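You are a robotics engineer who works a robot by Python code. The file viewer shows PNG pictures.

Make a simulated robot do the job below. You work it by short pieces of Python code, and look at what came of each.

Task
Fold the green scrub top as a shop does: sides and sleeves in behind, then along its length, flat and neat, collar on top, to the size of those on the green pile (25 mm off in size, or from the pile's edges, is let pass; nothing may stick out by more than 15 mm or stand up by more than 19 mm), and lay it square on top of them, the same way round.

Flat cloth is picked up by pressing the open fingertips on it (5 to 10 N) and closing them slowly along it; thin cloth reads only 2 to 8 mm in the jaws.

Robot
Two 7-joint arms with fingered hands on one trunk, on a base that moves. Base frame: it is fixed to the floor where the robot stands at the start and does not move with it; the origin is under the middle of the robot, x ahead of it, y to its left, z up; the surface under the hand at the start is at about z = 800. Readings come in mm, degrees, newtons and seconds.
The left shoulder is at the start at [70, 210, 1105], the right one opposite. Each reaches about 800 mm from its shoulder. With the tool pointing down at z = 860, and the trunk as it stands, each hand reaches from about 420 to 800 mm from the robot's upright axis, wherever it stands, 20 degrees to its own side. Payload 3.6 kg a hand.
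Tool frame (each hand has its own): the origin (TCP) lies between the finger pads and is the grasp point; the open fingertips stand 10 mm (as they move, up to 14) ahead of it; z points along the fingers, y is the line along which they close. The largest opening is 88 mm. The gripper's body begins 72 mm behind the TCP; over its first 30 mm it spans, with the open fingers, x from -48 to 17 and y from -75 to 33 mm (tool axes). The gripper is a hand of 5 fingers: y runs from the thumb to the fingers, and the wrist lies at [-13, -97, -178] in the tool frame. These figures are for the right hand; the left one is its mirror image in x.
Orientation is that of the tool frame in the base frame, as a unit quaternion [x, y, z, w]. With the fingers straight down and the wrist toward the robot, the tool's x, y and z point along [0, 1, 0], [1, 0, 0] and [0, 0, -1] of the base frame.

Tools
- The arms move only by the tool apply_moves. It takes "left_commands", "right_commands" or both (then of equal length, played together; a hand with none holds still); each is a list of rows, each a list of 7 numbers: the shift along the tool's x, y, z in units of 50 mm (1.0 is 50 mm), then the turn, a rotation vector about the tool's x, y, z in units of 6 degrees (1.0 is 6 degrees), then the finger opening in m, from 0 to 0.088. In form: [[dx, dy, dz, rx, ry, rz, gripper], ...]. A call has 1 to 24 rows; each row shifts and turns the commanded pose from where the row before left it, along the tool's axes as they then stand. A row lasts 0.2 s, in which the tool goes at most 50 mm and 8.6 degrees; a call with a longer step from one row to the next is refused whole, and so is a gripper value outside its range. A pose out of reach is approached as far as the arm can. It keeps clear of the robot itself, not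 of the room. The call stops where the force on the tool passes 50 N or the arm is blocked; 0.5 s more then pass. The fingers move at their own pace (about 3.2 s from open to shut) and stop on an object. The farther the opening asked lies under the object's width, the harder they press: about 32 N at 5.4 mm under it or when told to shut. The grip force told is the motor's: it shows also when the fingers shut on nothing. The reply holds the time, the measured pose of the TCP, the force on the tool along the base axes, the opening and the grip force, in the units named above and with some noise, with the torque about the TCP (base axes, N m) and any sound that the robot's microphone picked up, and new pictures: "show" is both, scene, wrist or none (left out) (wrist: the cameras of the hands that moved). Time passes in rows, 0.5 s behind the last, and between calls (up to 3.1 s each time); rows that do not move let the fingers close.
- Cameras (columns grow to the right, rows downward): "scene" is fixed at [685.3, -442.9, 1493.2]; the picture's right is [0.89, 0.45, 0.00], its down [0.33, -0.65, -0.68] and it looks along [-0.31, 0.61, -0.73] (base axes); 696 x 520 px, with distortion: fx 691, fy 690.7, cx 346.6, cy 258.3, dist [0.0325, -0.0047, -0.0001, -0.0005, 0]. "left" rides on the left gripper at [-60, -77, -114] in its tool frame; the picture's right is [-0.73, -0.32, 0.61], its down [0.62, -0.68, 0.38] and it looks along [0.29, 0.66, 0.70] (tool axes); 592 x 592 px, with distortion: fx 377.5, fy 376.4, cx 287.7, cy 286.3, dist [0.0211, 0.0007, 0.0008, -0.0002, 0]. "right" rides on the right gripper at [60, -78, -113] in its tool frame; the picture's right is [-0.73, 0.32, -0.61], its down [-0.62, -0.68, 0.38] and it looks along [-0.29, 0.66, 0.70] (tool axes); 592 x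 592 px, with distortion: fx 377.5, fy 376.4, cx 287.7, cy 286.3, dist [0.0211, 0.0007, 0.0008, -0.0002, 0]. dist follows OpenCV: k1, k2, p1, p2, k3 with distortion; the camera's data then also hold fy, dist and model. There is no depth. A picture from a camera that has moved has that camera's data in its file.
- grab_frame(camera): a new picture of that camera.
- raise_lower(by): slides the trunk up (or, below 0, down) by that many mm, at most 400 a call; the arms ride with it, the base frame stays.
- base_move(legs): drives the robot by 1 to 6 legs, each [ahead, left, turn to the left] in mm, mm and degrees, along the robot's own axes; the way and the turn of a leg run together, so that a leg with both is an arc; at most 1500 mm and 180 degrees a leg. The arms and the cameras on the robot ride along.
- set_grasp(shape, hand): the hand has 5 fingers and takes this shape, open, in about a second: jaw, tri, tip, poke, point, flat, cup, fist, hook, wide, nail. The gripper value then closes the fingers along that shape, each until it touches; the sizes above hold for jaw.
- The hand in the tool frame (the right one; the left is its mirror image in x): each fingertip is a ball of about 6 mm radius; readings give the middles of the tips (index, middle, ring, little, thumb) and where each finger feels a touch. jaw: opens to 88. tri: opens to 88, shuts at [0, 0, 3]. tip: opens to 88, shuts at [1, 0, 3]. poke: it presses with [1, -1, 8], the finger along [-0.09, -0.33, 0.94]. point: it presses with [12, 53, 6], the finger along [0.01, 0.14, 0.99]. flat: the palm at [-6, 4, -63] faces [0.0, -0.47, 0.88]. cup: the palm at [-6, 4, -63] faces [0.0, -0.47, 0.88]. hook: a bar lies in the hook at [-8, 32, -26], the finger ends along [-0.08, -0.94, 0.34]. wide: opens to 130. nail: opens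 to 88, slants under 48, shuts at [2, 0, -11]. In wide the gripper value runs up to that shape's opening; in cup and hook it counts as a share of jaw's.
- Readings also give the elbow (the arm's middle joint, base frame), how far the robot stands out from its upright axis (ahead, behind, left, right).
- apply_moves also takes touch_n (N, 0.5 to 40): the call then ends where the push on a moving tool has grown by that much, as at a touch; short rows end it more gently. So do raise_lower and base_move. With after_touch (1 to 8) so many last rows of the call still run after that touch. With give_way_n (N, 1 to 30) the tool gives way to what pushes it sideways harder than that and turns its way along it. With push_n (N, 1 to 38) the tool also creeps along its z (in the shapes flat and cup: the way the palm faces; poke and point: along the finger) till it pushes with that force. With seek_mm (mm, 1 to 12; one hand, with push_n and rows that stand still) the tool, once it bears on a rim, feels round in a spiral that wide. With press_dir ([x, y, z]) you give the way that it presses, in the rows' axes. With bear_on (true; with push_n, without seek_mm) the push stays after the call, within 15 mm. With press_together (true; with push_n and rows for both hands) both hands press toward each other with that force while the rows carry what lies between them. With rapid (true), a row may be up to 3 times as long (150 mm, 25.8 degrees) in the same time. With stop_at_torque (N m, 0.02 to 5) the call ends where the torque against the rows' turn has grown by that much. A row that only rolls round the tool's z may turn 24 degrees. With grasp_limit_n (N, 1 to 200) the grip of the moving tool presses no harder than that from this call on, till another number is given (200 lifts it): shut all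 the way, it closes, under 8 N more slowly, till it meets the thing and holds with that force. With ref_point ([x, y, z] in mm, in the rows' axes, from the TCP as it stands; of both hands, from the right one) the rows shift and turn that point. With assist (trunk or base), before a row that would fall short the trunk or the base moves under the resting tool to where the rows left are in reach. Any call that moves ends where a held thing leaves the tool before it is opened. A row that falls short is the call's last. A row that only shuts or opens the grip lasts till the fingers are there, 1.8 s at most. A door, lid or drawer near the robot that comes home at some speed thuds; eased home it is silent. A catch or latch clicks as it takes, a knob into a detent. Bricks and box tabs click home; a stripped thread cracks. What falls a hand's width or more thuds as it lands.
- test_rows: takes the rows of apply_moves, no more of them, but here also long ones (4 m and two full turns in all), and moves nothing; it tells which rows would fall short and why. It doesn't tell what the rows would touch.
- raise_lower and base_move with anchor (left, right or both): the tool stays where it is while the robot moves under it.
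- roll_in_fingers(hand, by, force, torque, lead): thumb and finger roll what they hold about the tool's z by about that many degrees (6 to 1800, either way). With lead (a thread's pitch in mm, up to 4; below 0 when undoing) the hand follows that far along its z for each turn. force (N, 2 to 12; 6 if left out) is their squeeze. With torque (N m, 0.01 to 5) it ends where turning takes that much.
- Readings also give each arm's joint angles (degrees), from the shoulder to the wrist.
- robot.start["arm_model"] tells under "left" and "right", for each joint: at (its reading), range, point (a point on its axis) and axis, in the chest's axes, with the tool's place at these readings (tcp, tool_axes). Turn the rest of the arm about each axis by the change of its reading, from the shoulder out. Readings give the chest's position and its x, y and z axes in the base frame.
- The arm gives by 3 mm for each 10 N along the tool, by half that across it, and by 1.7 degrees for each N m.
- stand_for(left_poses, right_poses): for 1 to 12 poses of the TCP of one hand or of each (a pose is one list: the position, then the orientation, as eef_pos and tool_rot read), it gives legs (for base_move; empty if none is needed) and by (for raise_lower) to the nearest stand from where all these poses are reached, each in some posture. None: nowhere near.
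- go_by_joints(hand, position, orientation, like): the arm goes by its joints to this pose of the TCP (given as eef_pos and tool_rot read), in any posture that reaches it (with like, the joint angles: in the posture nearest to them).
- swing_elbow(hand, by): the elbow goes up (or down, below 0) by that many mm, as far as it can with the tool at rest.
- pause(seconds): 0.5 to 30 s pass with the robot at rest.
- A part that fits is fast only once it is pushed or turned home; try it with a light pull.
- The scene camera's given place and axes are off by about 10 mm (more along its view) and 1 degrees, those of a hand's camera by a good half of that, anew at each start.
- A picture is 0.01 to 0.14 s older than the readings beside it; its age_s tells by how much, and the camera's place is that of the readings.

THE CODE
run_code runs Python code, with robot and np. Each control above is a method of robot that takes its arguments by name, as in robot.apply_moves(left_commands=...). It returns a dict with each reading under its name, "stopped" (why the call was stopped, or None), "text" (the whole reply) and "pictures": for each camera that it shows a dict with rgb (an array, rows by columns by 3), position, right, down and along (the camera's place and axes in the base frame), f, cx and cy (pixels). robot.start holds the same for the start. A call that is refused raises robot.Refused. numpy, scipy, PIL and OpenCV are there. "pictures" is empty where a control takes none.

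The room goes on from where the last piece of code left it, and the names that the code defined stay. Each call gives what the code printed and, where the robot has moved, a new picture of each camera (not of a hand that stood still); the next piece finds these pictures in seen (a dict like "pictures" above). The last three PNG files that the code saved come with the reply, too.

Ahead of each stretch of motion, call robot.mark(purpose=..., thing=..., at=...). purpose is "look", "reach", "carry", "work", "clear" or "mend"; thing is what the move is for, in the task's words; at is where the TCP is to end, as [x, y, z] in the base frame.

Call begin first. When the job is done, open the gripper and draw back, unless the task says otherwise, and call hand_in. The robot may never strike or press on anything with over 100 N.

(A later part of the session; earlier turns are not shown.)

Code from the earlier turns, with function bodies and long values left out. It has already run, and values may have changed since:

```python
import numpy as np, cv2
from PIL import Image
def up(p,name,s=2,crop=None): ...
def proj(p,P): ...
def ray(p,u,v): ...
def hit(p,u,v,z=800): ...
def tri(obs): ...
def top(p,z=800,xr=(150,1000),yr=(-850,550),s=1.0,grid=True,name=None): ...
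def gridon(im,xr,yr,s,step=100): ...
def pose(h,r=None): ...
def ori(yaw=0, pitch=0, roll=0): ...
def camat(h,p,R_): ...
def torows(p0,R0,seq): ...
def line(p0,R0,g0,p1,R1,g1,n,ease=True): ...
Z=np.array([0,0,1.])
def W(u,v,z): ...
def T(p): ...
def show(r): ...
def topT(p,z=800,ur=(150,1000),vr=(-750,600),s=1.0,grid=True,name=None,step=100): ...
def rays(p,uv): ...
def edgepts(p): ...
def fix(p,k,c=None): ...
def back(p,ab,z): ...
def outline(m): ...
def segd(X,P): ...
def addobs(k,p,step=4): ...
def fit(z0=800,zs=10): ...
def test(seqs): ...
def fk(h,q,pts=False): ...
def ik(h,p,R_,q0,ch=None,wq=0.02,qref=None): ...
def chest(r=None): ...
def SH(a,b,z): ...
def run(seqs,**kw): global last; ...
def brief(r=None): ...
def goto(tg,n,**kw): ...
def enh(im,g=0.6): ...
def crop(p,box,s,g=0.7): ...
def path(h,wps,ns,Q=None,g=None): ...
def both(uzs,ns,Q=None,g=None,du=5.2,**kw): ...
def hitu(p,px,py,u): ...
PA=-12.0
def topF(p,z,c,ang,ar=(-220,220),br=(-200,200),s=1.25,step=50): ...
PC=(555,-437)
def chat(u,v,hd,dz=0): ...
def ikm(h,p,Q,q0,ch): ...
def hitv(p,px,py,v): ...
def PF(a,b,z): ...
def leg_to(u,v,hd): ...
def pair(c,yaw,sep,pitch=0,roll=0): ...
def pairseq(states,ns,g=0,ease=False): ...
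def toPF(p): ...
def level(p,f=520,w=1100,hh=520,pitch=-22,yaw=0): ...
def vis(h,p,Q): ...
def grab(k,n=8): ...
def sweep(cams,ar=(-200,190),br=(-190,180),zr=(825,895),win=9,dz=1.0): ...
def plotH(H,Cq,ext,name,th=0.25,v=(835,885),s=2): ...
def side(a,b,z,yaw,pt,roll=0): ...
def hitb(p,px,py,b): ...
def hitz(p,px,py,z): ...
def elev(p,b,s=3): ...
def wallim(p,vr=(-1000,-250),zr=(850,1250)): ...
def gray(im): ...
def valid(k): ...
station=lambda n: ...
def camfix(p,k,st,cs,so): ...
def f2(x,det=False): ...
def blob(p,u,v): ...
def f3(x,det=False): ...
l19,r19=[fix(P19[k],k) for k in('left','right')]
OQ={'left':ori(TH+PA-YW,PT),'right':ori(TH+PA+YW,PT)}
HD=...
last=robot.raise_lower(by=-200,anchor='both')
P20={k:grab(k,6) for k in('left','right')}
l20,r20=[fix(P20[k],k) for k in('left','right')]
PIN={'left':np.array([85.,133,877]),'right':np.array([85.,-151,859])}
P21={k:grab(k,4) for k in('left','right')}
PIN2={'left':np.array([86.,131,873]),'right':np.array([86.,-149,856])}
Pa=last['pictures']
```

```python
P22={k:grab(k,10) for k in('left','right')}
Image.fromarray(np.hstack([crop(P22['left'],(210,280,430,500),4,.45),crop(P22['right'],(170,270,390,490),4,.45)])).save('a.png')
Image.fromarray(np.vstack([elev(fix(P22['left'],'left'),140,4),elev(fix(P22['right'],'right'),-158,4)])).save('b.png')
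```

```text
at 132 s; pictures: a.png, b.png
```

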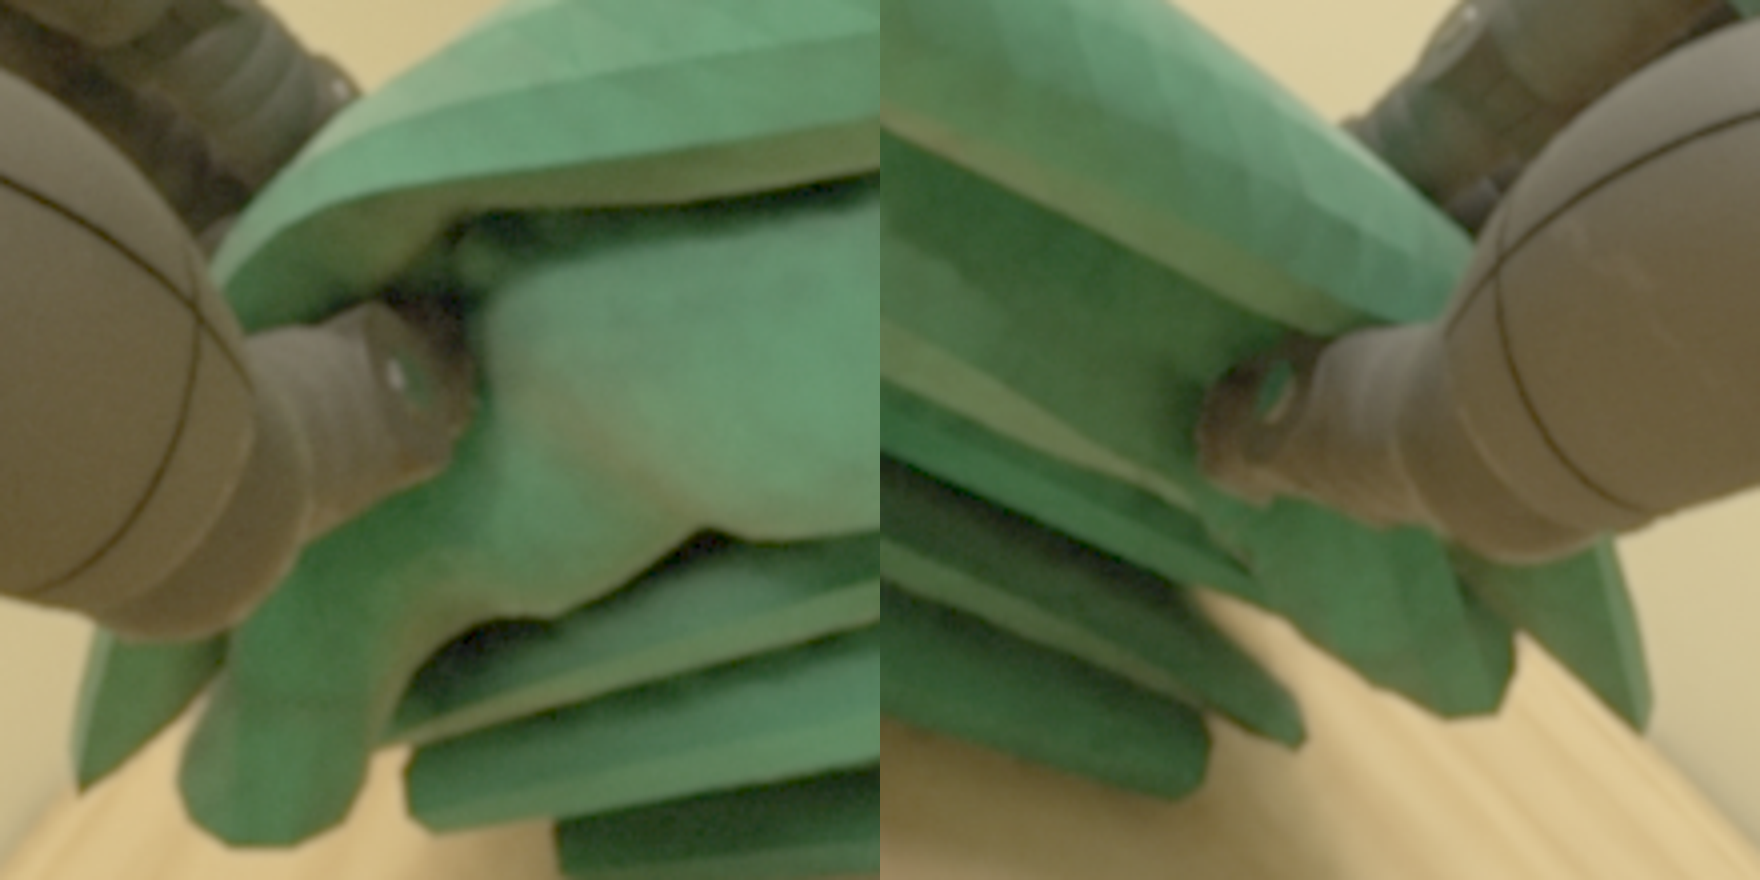

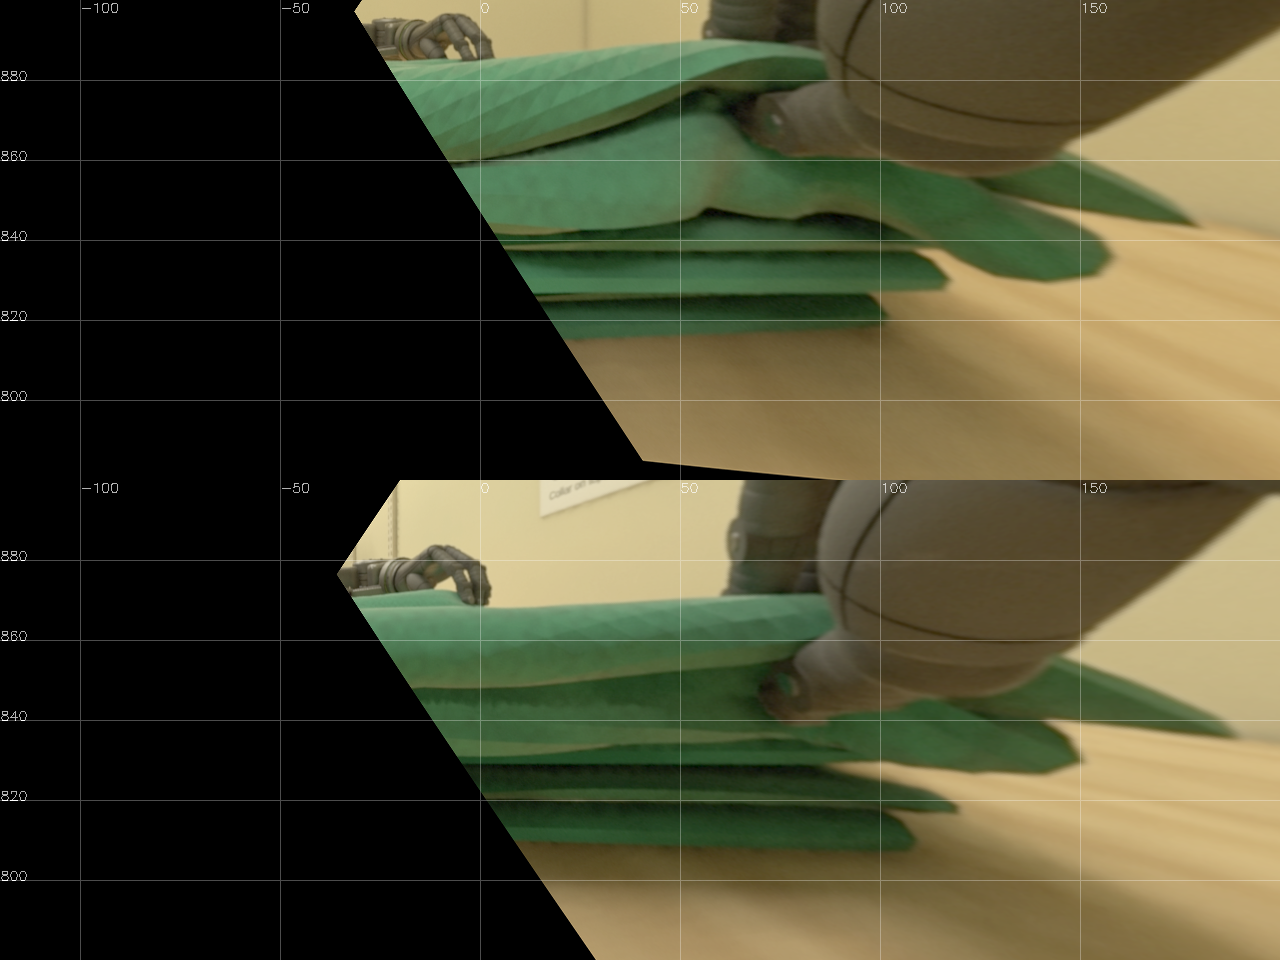

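```python
robot.mark(purpose='mend',thing='side folds of the green scrub top',at=PF(86,-148,871).tolist())
run({h:path(h,[PF(*(PIN2[h]+[0,0,15]))],[4],OQ[h]) for h in PIN}); brief()
P23={k:grab(k,6) for k in('left','right')}
Image.fromarray(np.hstack([crop(P23['left'],(210,280,430,520),4,.45),crop(P23['right'],(170,270,390,510),4,.45)])).save('a.png')
Image.fromarray(np.vstack([elev(fix(P23['left'],'left'),140,4),elev(fix(P23['right'],'right'),-158,4)])).save('b.png')
```

```text
left [ 666.6 -327.   887.6] F [-3.1, -0.9, -4.0] w 8.0 gf 12.0 q [30.0, 22.3, -12.9, 69.5, 108.2, -59.0, -80.7]
right [ 607.6 -600.5  869.9] F [0.8, -0.3, -0.6] w 0.0 gf 12.0 q [30.1, 23.8, -15.1, 65.6, 113.6, -59.0, -86.0]
t 133.6 chest [-55.9, -331.3, 1158.7] stopped None
   left_fingertips: [[-4.5, 10.1, 3.0], [9.3, 9.8, 2.6], [23.8, 4.8, -0.1], [34.7, 6.6, -9.5], [-0.9, -5.2, 1.7]]
   right_fingertips: [[3.4, 5.9, 4.5], [-8.7, 4.7, 5.3], [-24.1, 0.2, 1.6], [-35.9, 0.5, -10.1], [-1.8, -11.0, 2.8]]
   left joints allow a turn about the tool's z of: [40.0, -30.0]
   right joints allow a turn about the tool's z of: [40.0, -40.0]
at 134 s; pictures: scene, right, left, a.png, b.png
```

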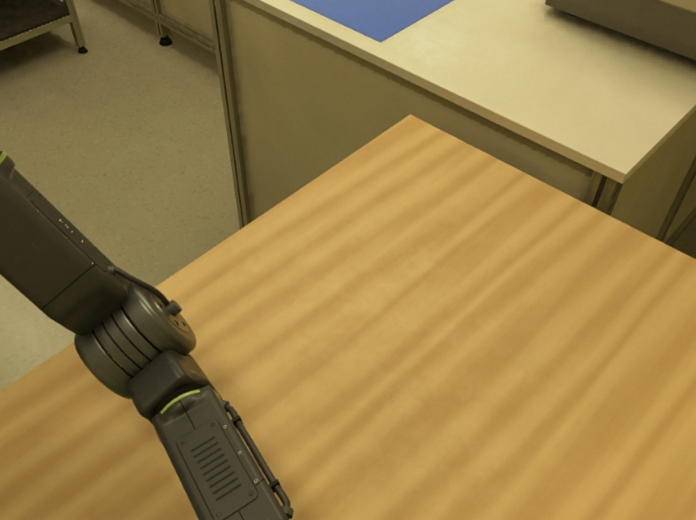

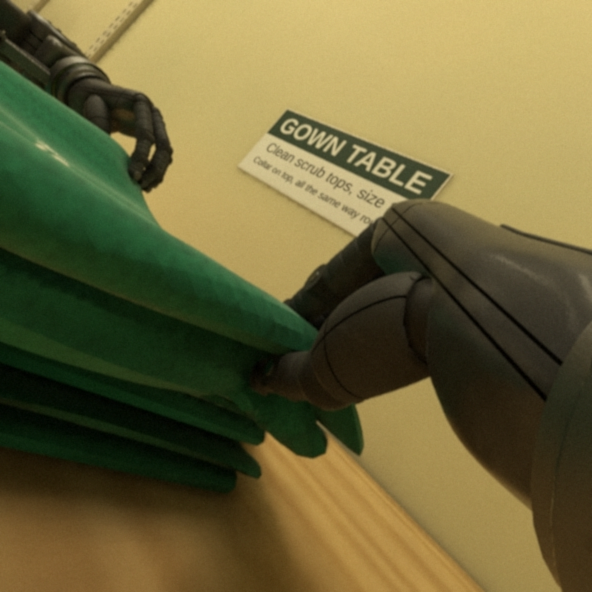

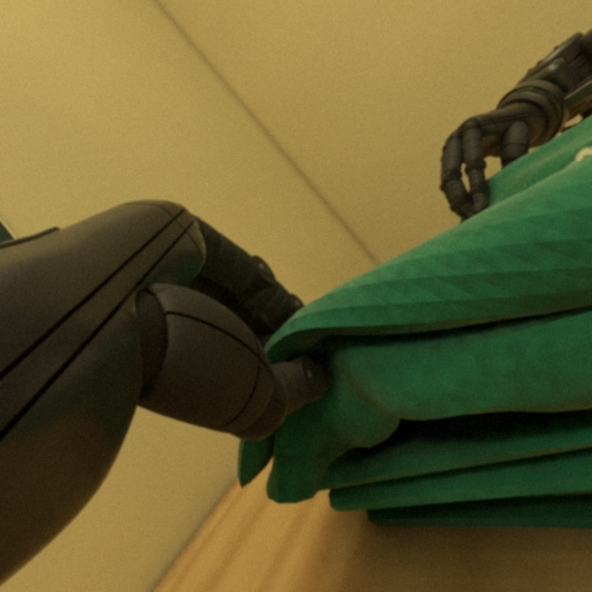

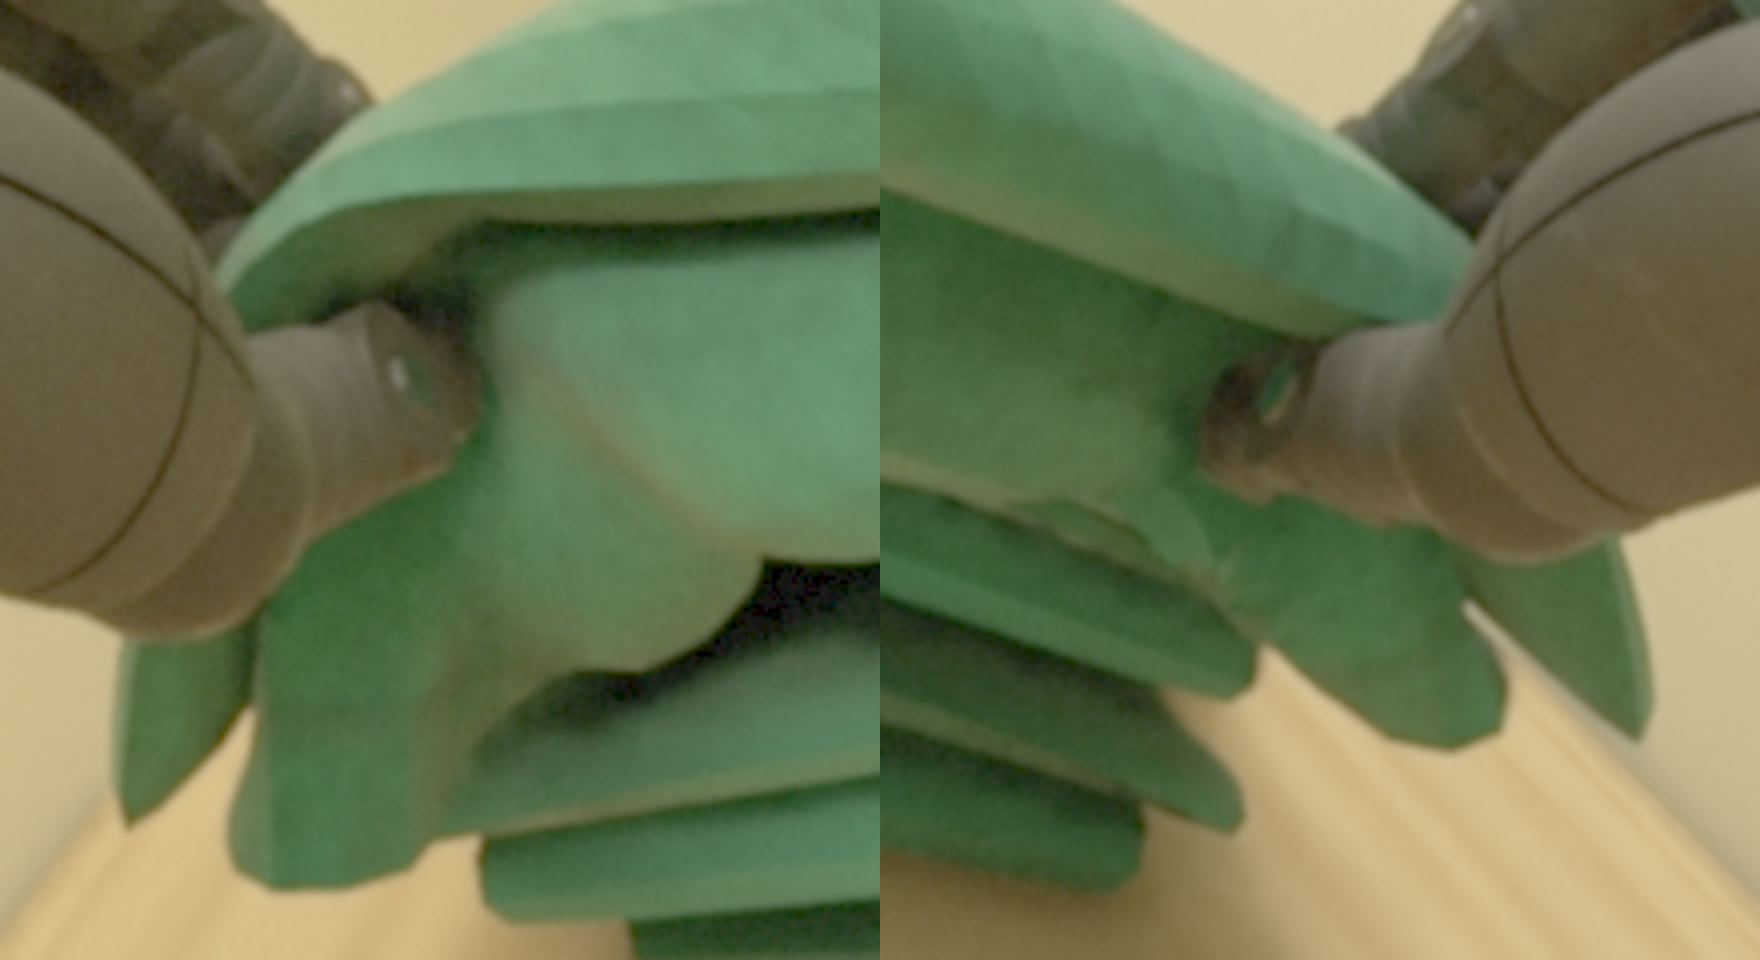

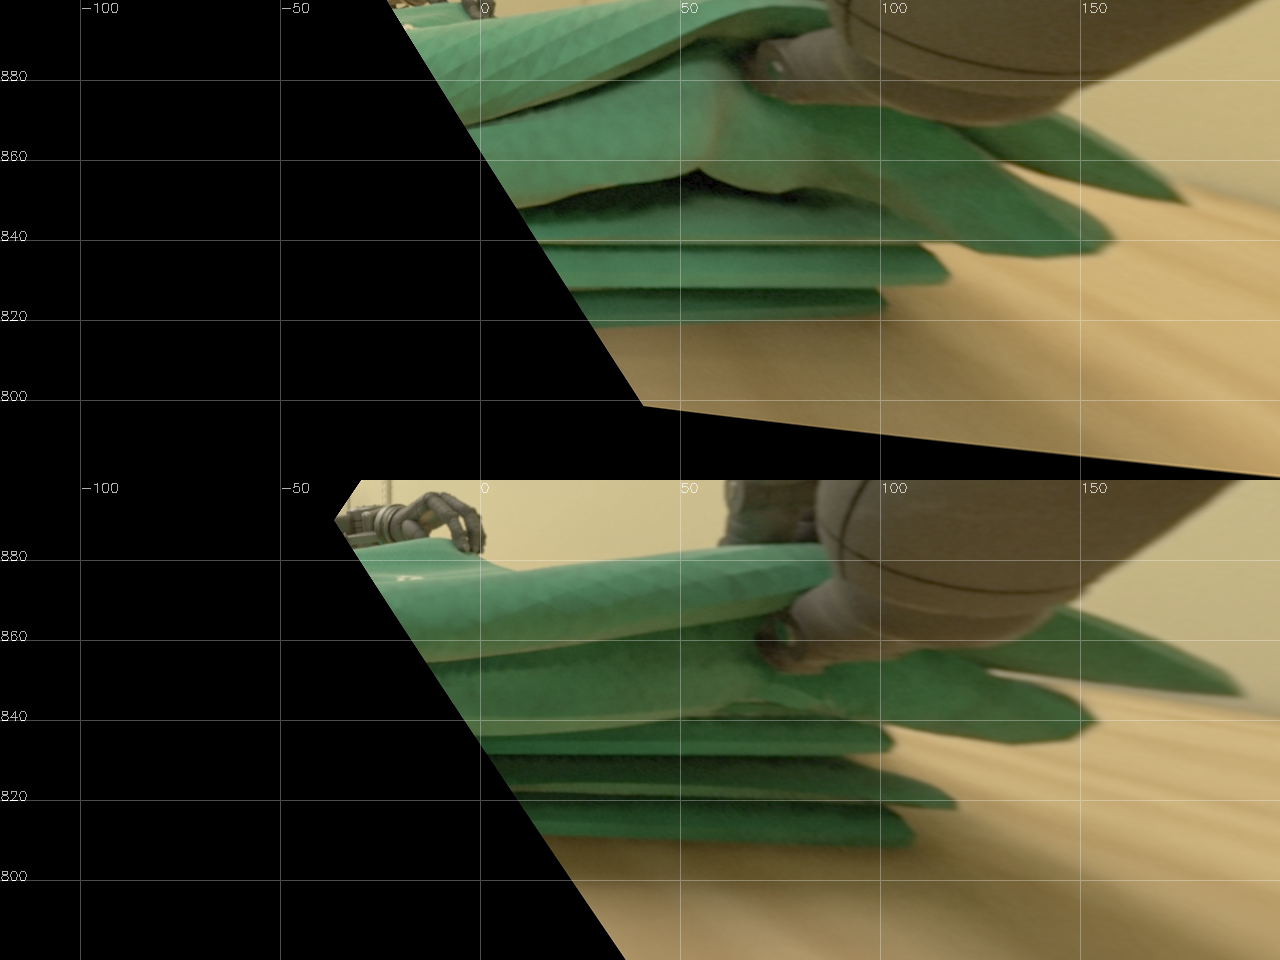

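```python
PIN3={'left':np.array([86.,97,874]),'right':np.array([86.,-103,861])}
robot.mark(purpose='mend',thing='side folds of the green scrub top',at=PF(*PIN3['right']).tolist())
run({'left':path('left',[PF(86,126,876),PF(*PIN3['left'])],[3,9],OQ['left']),'right':path('right',[PF(86,-143,861),PF(*PIN3['right'])],[3,9],OQ['right'])}); brief()
P24={k:grab(k,6) for k in('left','right')}
Image.fromarray(np.vstack([elev(fix(P24['left'],'left'),125,4),elev(fix(P24['right'],'right'),-135,4)])).save('b.png')
Image.fromarray(np.hstack([enh(P24['left']['rgb']),enh(P24['right']['rgb'])])).save('a.png')
```

```text
left [ 659.5 -359.6  874.3] F [-3.2, 0.3, -3.3] w 7.2 gf 12.5 q [30.1, 19.5, -15.7, 68.5, 108.2, -56.0, -82.9]
right [ 617.2 -556.5  861.9] F [-0.2, -2.8, 3.5] w 0.0 gf 12.0 q [30.0, 20.8, -19.2, 67.6, 111.5, -53.4, -85.4]
t 136.5 chest [-56.5, -331.3, 1158.1] stopped None
   left_fingertips: [[-3.9, 9.9, 2.6], [9.7, 9.1, 3.5], [23.8, 4.8, -0.1], [34.7, 6.6, -9.5], [-0.9, -5.2, 1.7]]
   right_fingertips: [[3.4, 5.9, 4.5], [-8.6, 5.3, 5.0], [-24.1, 0.2, 1.6], [-35.9, 0.5, -10.1], [-2.7, -11.3, 3.3]]
   left joints allow a turn about the tool's z of: [50.0, -30.0]
   right joints allow a turn about the tool's z of: [30.0, -50.0]
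at 137 s; pictures: scene, right, left, b.png, a.png
```

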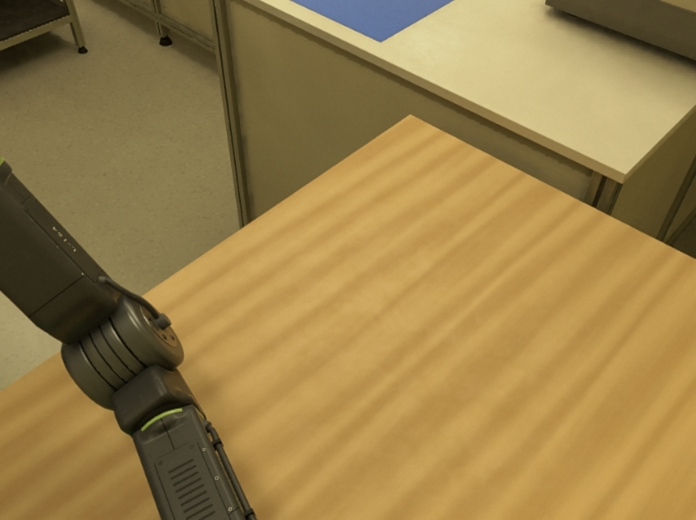

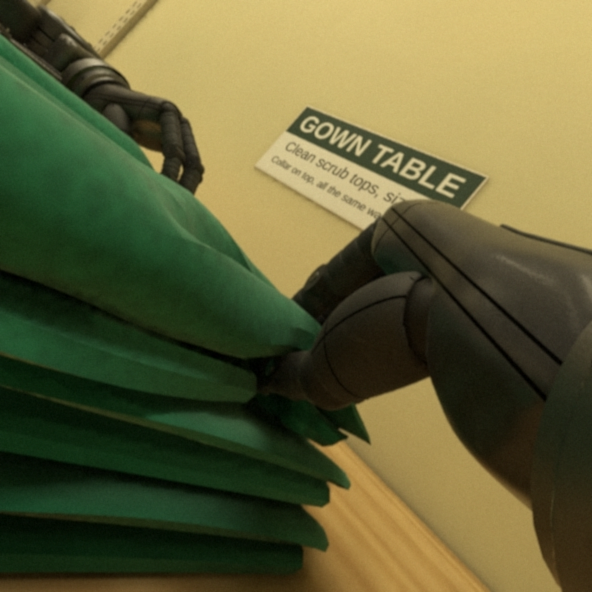

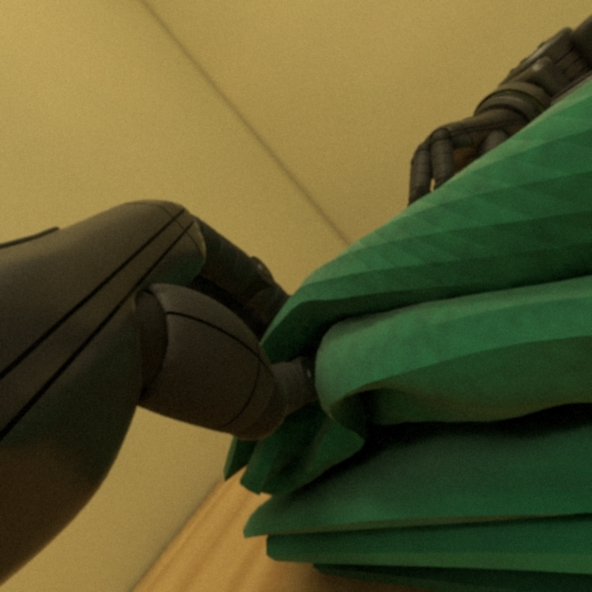

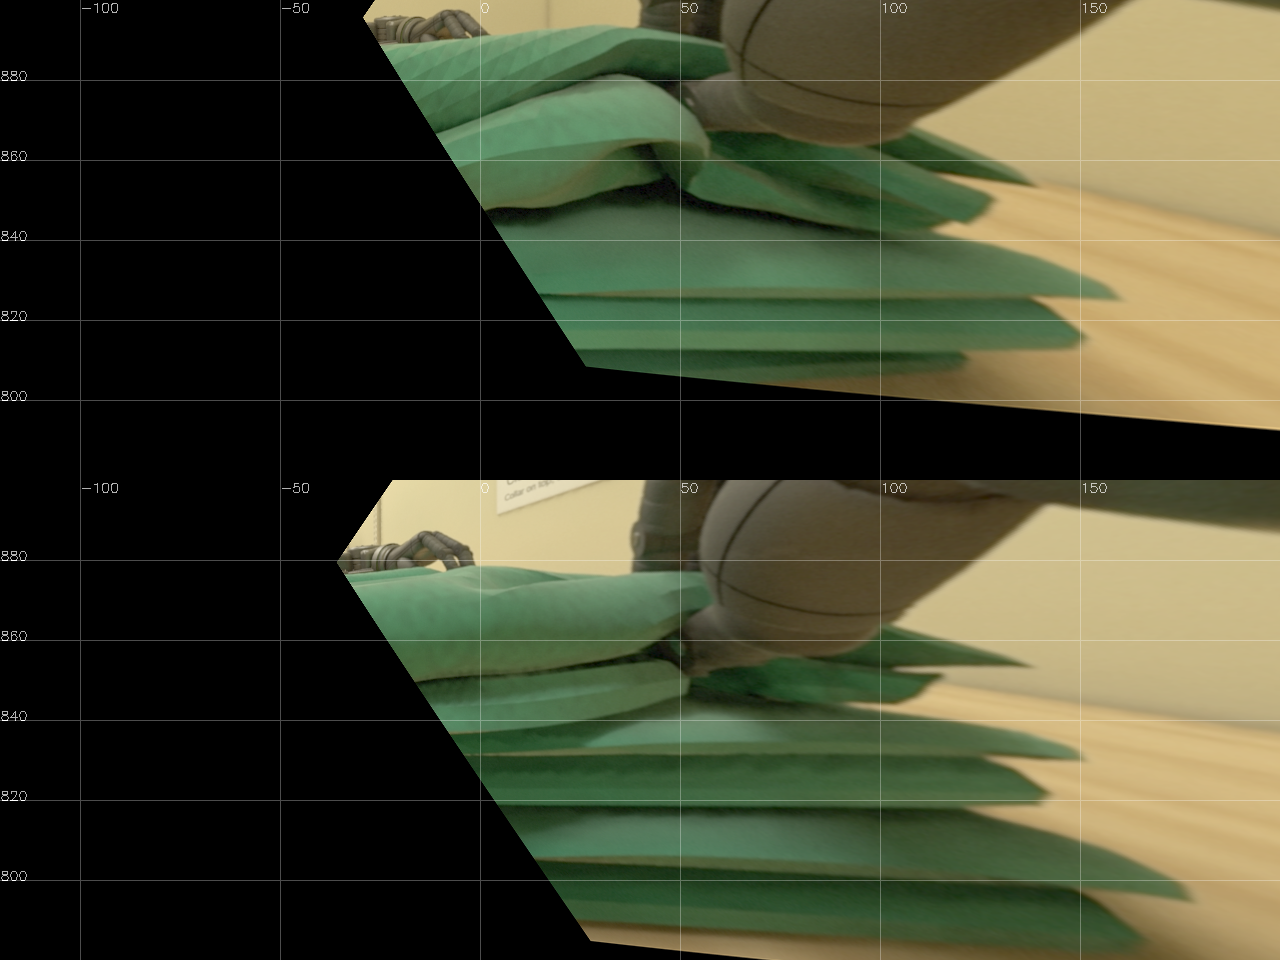

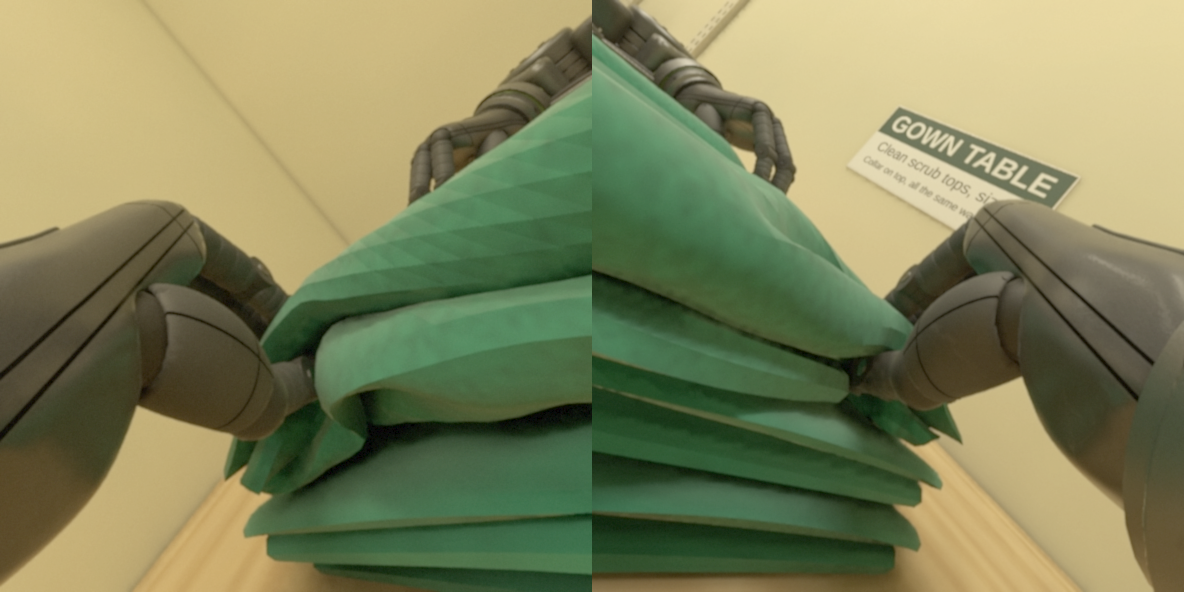

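```python
gridp=np.array([PF(a,b,858) for a in np.linspace(-185,185,13) for b in np.linspace(-155,145,11)])
out=[]
for a in(-120,-80,-40,0,40):
  for b in(180,230,280):
    for z in(980,1030,1080):
      for yaw in(0,15,30,45):
        for pt in(0,15):
            P=side(a,b,z,yaw,pt); vl,vr=vis('left',*P['left']),vis('right',*P['right'])
            out.append(((vl|vr).mean()+(vl&vr).mean()-(z-980)/600,(vl|vr).mean(),(vl&vr).mean(),a,b,z,yaw,pt))
out.sort(reverse=True)
for o_ in out[:14]:
    q,e,m=ikm('left',*side(*o_[3:])['left'],[80,50,-90,110,50,-60,30],chest()); print(np.round(o_[:3],2)*100,o_[3:],round(e,1),round(m,1),q)
```

```text
[168.  92.  76.] (-120, 280, 980, 45, 15) 0.0 15.0 [ 87.8  97.5 -94.5 129.  104.7 -34.8 -23.9]
[167.  97.  78.] (-120, 280, 1030, 45, 0) 0.0 17.6 [ 91.4  88.5 -81.3 126.4 100.8 -61.4  -7.7]
[164.  99.  73.] (-120, 230, 1030, 45, 0) 0.0 13.1 [ 96.1  82.1 -85.9 130.9  94.5 -60.2   4.7]
[164. 100.  64.] (-120, 230, 980, 45, 0) 0.0 12.2 [ 83.9  82.7 -83.7 131.8  86.8 -53.8   4.8]
[163.  95.  85.] (-120, 280, 1080, 45, 0) 0.0 12.1 [104.3  86.3 -84.5 123.8 105.9 -68.9  -6.1]
[162.  91.  80.] (-120, 230, 1030, 45, 15) 0.0 8.9 [ 87.9  92.1 -83.8 135.1  95.5 -40.9  -3.2]
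[162.  88.  83.] (-120, 280, 1030, 45, 15) 0.0 14.7 [ 92.8  97.7 -88.7 129.3 107.9 -43.3 -19.9]
[162.  99.  64.] (-120, 280, 980, 45, 0) 0.0 16.7 [ 84.7  89.2 -84.8 127.3  95.3 -53.3  -8.9]
[162.  92.  70.] (-120, 230, 980, 45, 15) 0.0 9.2 [ 82.   91.8 -89.2 134.8  87.9 -32.8  -3.6]
[160.  98.  79.] (-120, 230, 1080, 45, 0) 0.0 15.6 [112.9  80.1 -93.6 128.2 102.1 -65.4   4.8]
[159. 100.  59.] (-120, 180, 980, 45, 0) 0.0 9.4 [ 84.1  74.4 -83.6 134.6  78.6 -56.   18.1]
[158. 100.  66.] (-120, 180, 1030, 45, 0) 0.0 10.3 [100.2  74.  -90.1 133.7  88.3 -59.4  17.4]
[156. 100.  73.] (-120, 180, 1080, 45, 0) 0.0 13.1 [116.   72.2 -97.1 130.9  97.9 -62.3  16.1]
[156.  92.  72.] (-120, 180, 1030, 45, 15) 0.0 4.8 [ 86.2  84.1 -81.6 139.2  81.5 -42.3  14.9]
at 137 s; pictures: none, as the robot has not moved
```

```python
def release_seq(P,n=10):
    sq={}
    for h in PIN:
        p,R_=pose(h); yv=R_.apply([0,1,0]); s=[]
        p1=p+yv*7+Z*2; p2=p1+(PF(*(-60*HD[h]))-PF(0,0,0))+Z*6
        s+=line(p,R_,0.008,p1,R_,0.026,4,ease=False)+[(p1,R_,.026)]+line(p1,R_,.026,p2,R_,.034,7,ease=False)+line(p2,R_,.034,*P[h],.05,n)
        sq[h]=s
    return sq
ok=None
for cand in[(-120,270,1000,45,5),(-110,270,985,45,12),(-90,280,985,45,15),(-80,280,980,45,20),(-60,280,970,45,20)]:
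    sq=release_seq(side(*cand),12)
    r_=robot.test_rows(**{h+'_commands':torows(*pose(h),sq[h]) for h in sq}); print(cand,r_['text'][:150])
    if r_['text'].startswith('every row'): ok=cand; break
if ok:
    robot.mark(purpose='clear',thing='green scrub top',at=sq['right'][-1][0].tolist())
    run(sq); brief()
    P25={k:grab(k,8) for k in('left','right')}
    l,r=[fix(P25[k],k) for k in('left','right')]
    Image.fromarray(np.hstack([topF(dict(p,rgb=enh(p['rgb'],.7)),858,PC,PA,(-230,230),(-200,200),1.8) for p in(l,r)])).save('a.png')
```

```text
(-120, 270, 1000, 45, 5) every row is in reach
left fingertips at the last pose, as now bent (base frame): [[431.0, -294.0, 997.0], [443.0, -289.0, 997.0], [456.0, -281.0, 100
left [ 494.1 -150.3  999.3] F [-0.2, -0.2, -0.5] w 49.6 gf 0.0 q [-1.8, 79.1, 10.0, 129.1, 92.7, -61.4, -8.6]
right [ 382.2 -678.8  998.9] F [0.2, 0.4, -0.4] w 49.2 gf 0.1 q [10.2, 96.0, -11.1, 130.1, 100.1, -43.7, -9.1]
t 141.9 chest [-57.3, -330.4, 1157.3] stopped None
   left_fingertips: [[-5.2, 31.1, 4.4], [9.6, 30.8, 3.0], [23.5, 30.5, 0.1], [35.1, 33.5, -9.5], [1.1, -31.2, 3.6]]
   right_fingertips: [[5.5, 30.3, 2.7], [-9.3, 30.9, 3.8], [-23.8, 31.0, 1.2], [-36.3, 33.2, -10.5], [-0.5, -31.4, 3.1]]
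   left joints allow a turn about the tool's z of: [50.0, -140.0]
   right joints allow a turn about the tool's z of: [50.0, -50.0]
at 142 s; pictures: scene, right, left, a.png
```

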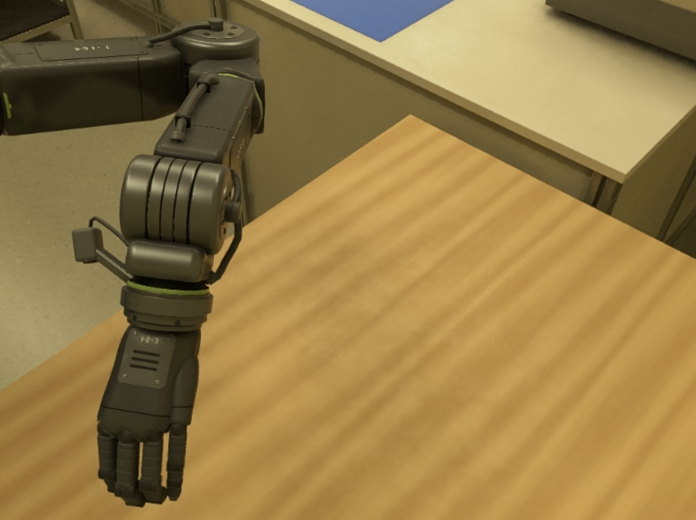

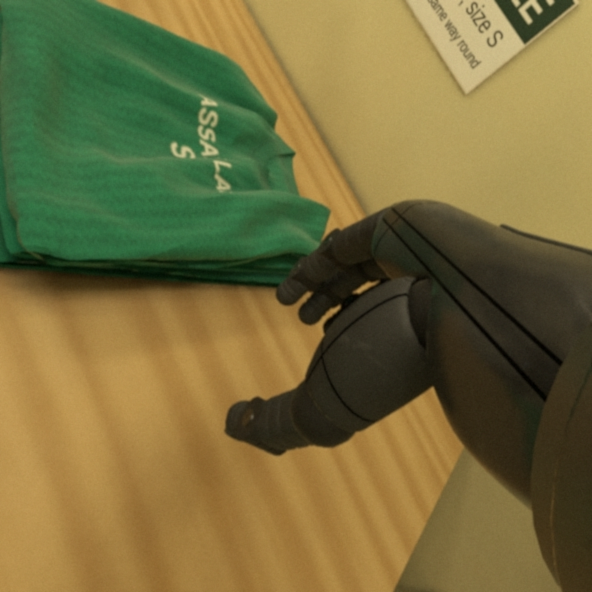

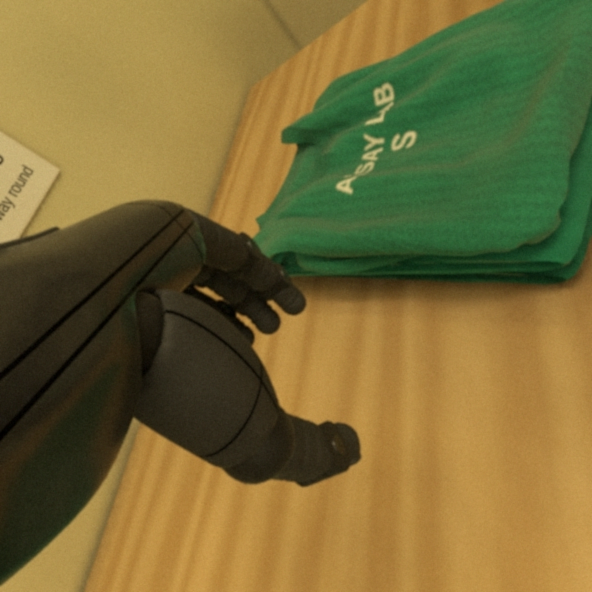

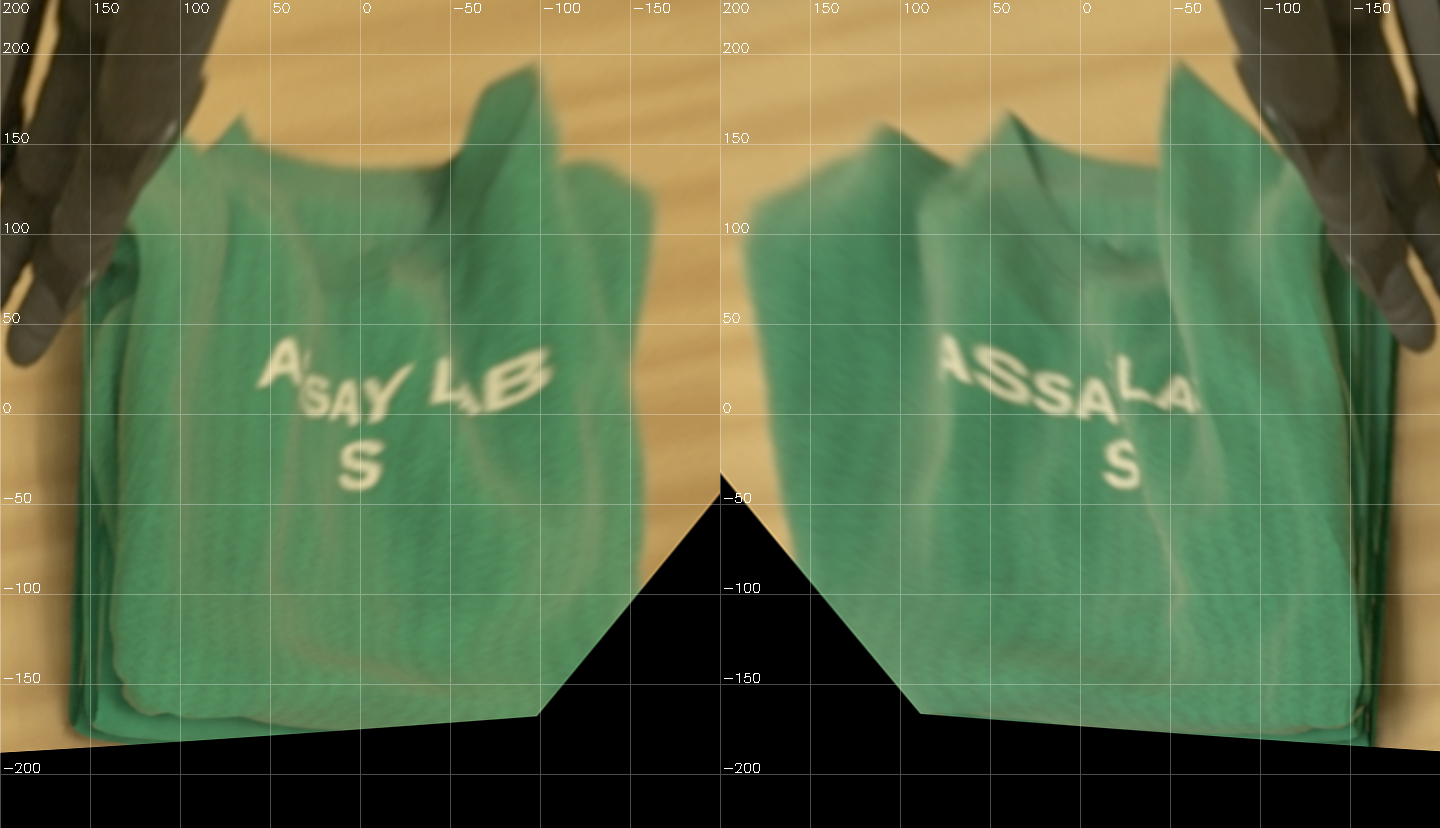

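```python
print(toPF(l['position']),toPF(r['position']))
H,Cq,ext=sweep([l,r],zr=(830,905),win=8); plotH(H,Cq,ext,'h.png',0.3,(835,895))
lv,rv=level(l,1000,1400,640,-33,-55),level(r,1000,1400,640,-33,55)
Image.fromarray(np.vstack([lv['rgb'],rv['rgb']])).save('b.png')
for nm,ob in(('Rtip',[(l,282,131),(r,330,208)]),('Ltip',[(l,257,218),(r,295,152)]),('S',[(l,*blob(l,404,140)),(r,*blob(r,182,151))])):
    X,e=tri(ob); print(nm,toPF(X),np.round(e,1))
```

```text
[-218.3  289.3 1105.2] [-227.5 -299.  1107.2]
Rtip [166.5 -69.6 874.9] [1.2 1.2]
Ltip [184.3  54.3 845.8] [1.5 1.5]
S [-20.7 -12.1 847.6] [0.1 0.1]
at 142 s; pictures: h.png, b.png
```

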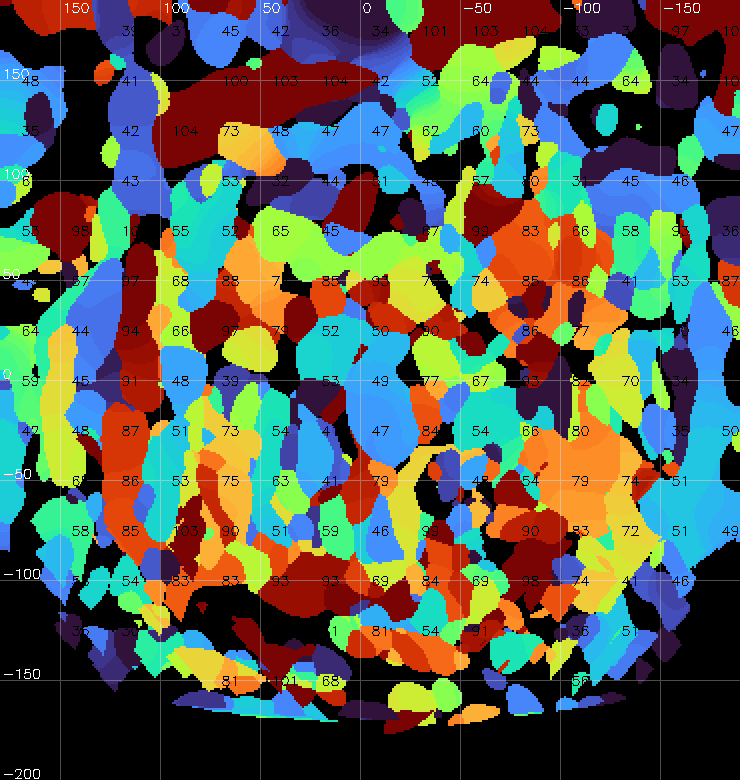

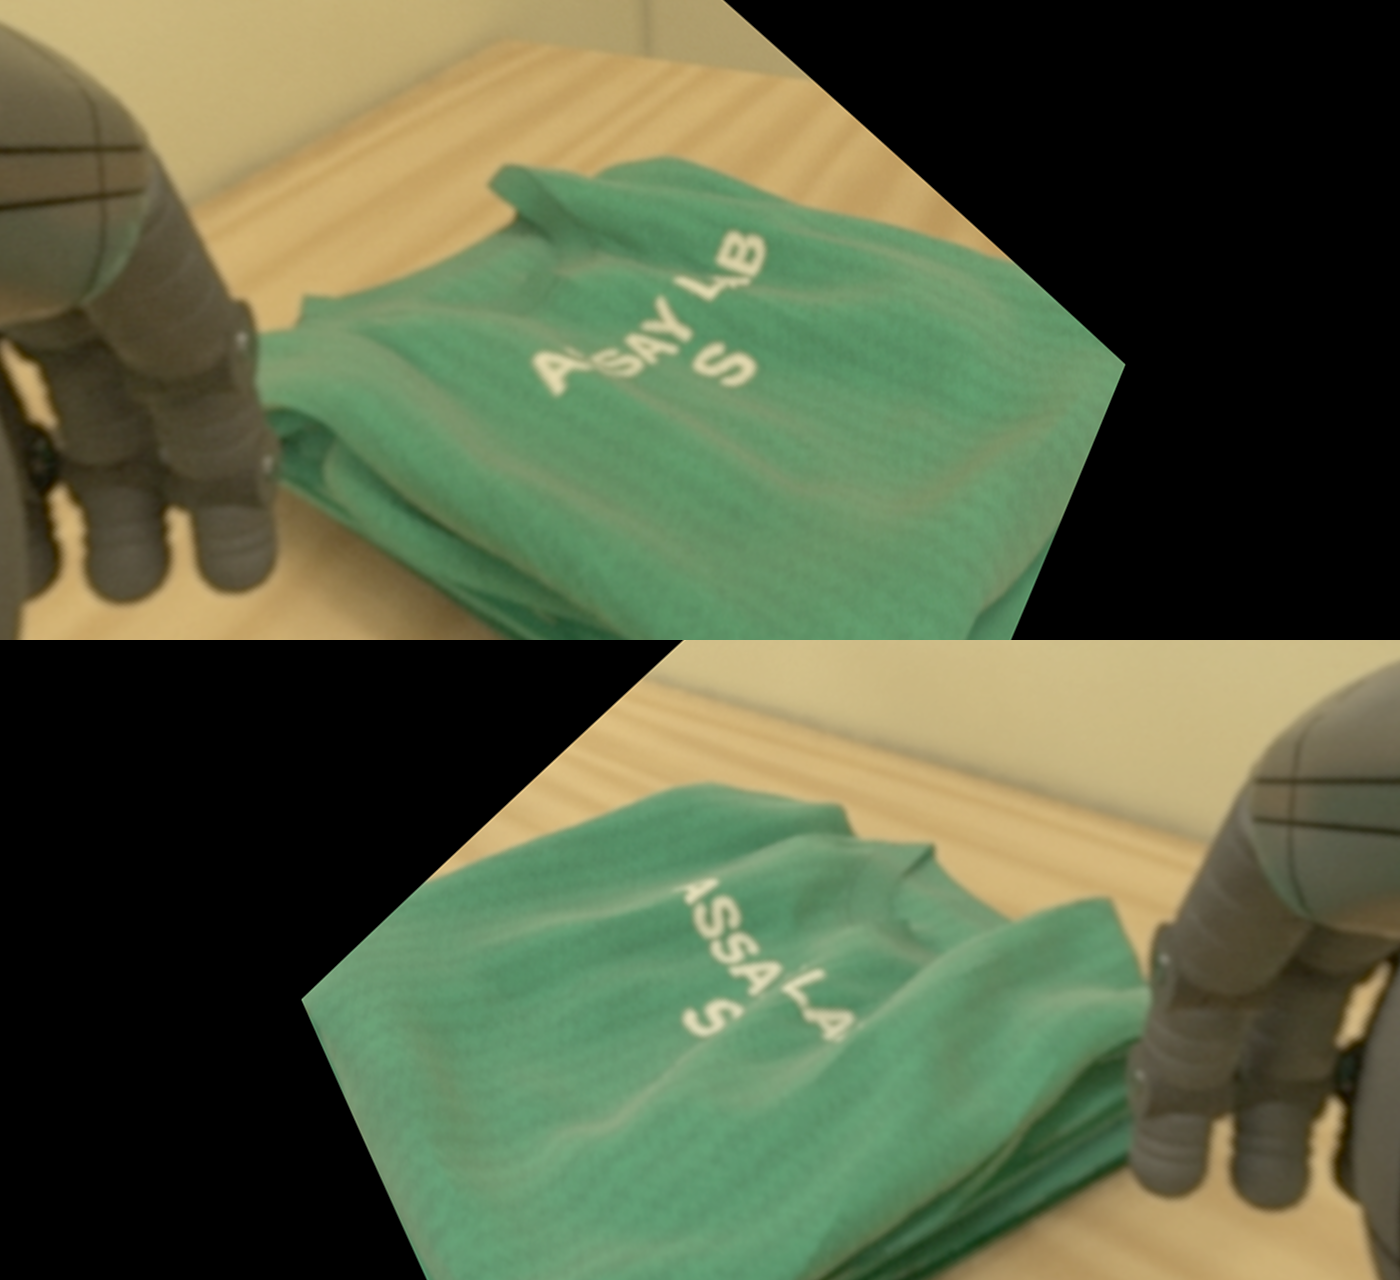

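```python
robot.mark(purpose='work',thing='ridges of the green scrub top',at=PF(80,-100,840).tolist())
last=robot.set_grasp(shape='flat',hand='left'); last=robot.set_grasp(shape='flat',hand='right'); brief()
pf={k:grab(k,2) for k in('left','right','scene')}
Image.fromarray(np.hstack([enh(pf['left']['rgb']),enh(pf['right']['rgb'])])).save('a.png')
for pt in(24,28):
    c,s=np.cos(np.radians(pt)),np.sin(np.radians(pt))
    print(pt,[np.round([t[0],t[1]*c+t[2]*s,t[1]*s-t[2]*c],1) for t in last['right_fingertips']+[[-6,4,-63],[60,-78,-113],[-13,-97,-178]]])
```

```text
left [ 494.3 -150.3  999.3] F [-0.3, -0.2, -0.4] w 0.0 gf 0.1 q [-1.7, 79.1, 10.0, 129.1, 92.7, -61.4, -8.7]
right [ 382.2 -679.   998.8] F [0.3, 0.4, 0.0] w 80.4 gf 0.0 q [10.2, 96.0, -11.1, 130.1, 100.1, -43.7, -9.2]
t 143.7 chest [-57.3, -330.5, 1157.3] stopped None
   left_fingertips: [[-10.0, 79.8, -19.7], [9.0, 88.7, -15.7], [26.9, 82.5, -19.4], [46.4, 62.7, -30.9], [-33.9, 47.7, -39.5]]
   right_fingertips: [[9.3, 78.5, -17.5], [-8.7, 84.0, -10.5], [-27.3, 79.3, -17.8], [-45.0, 60.5, -27.3], [39.9, 43.7, -38.6]]
24 [array([ 9.3, 64.6, 47.9]), array([-8.7, 72.5, 43.8]), array([-27.3,  65.2,  48.5]), array([-45. ,  44.2,  49.5]), array([39.9, 24.2, 53. ]), array([ -6. , -22. ,  59.2]), array([  60. , -117.2,   71.5]), array([ -13. , -161. ,  123.2])]
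28 [array([ 9.3, 61.1, 52.3]), array([-8.7, 69.2, 48.7]), array([-27.3,  61.7,  52.9]), array([-45. ,  40.6,  52.5]), array([39.9, 20.5, 54.6]), array([ -6. , -26. ,  57.5]), array([  60. , -121.9,   63.2]), array([ -13. , -169.2,  111.6])]
at 144 s; pictures: scene, right, left, a.png
```

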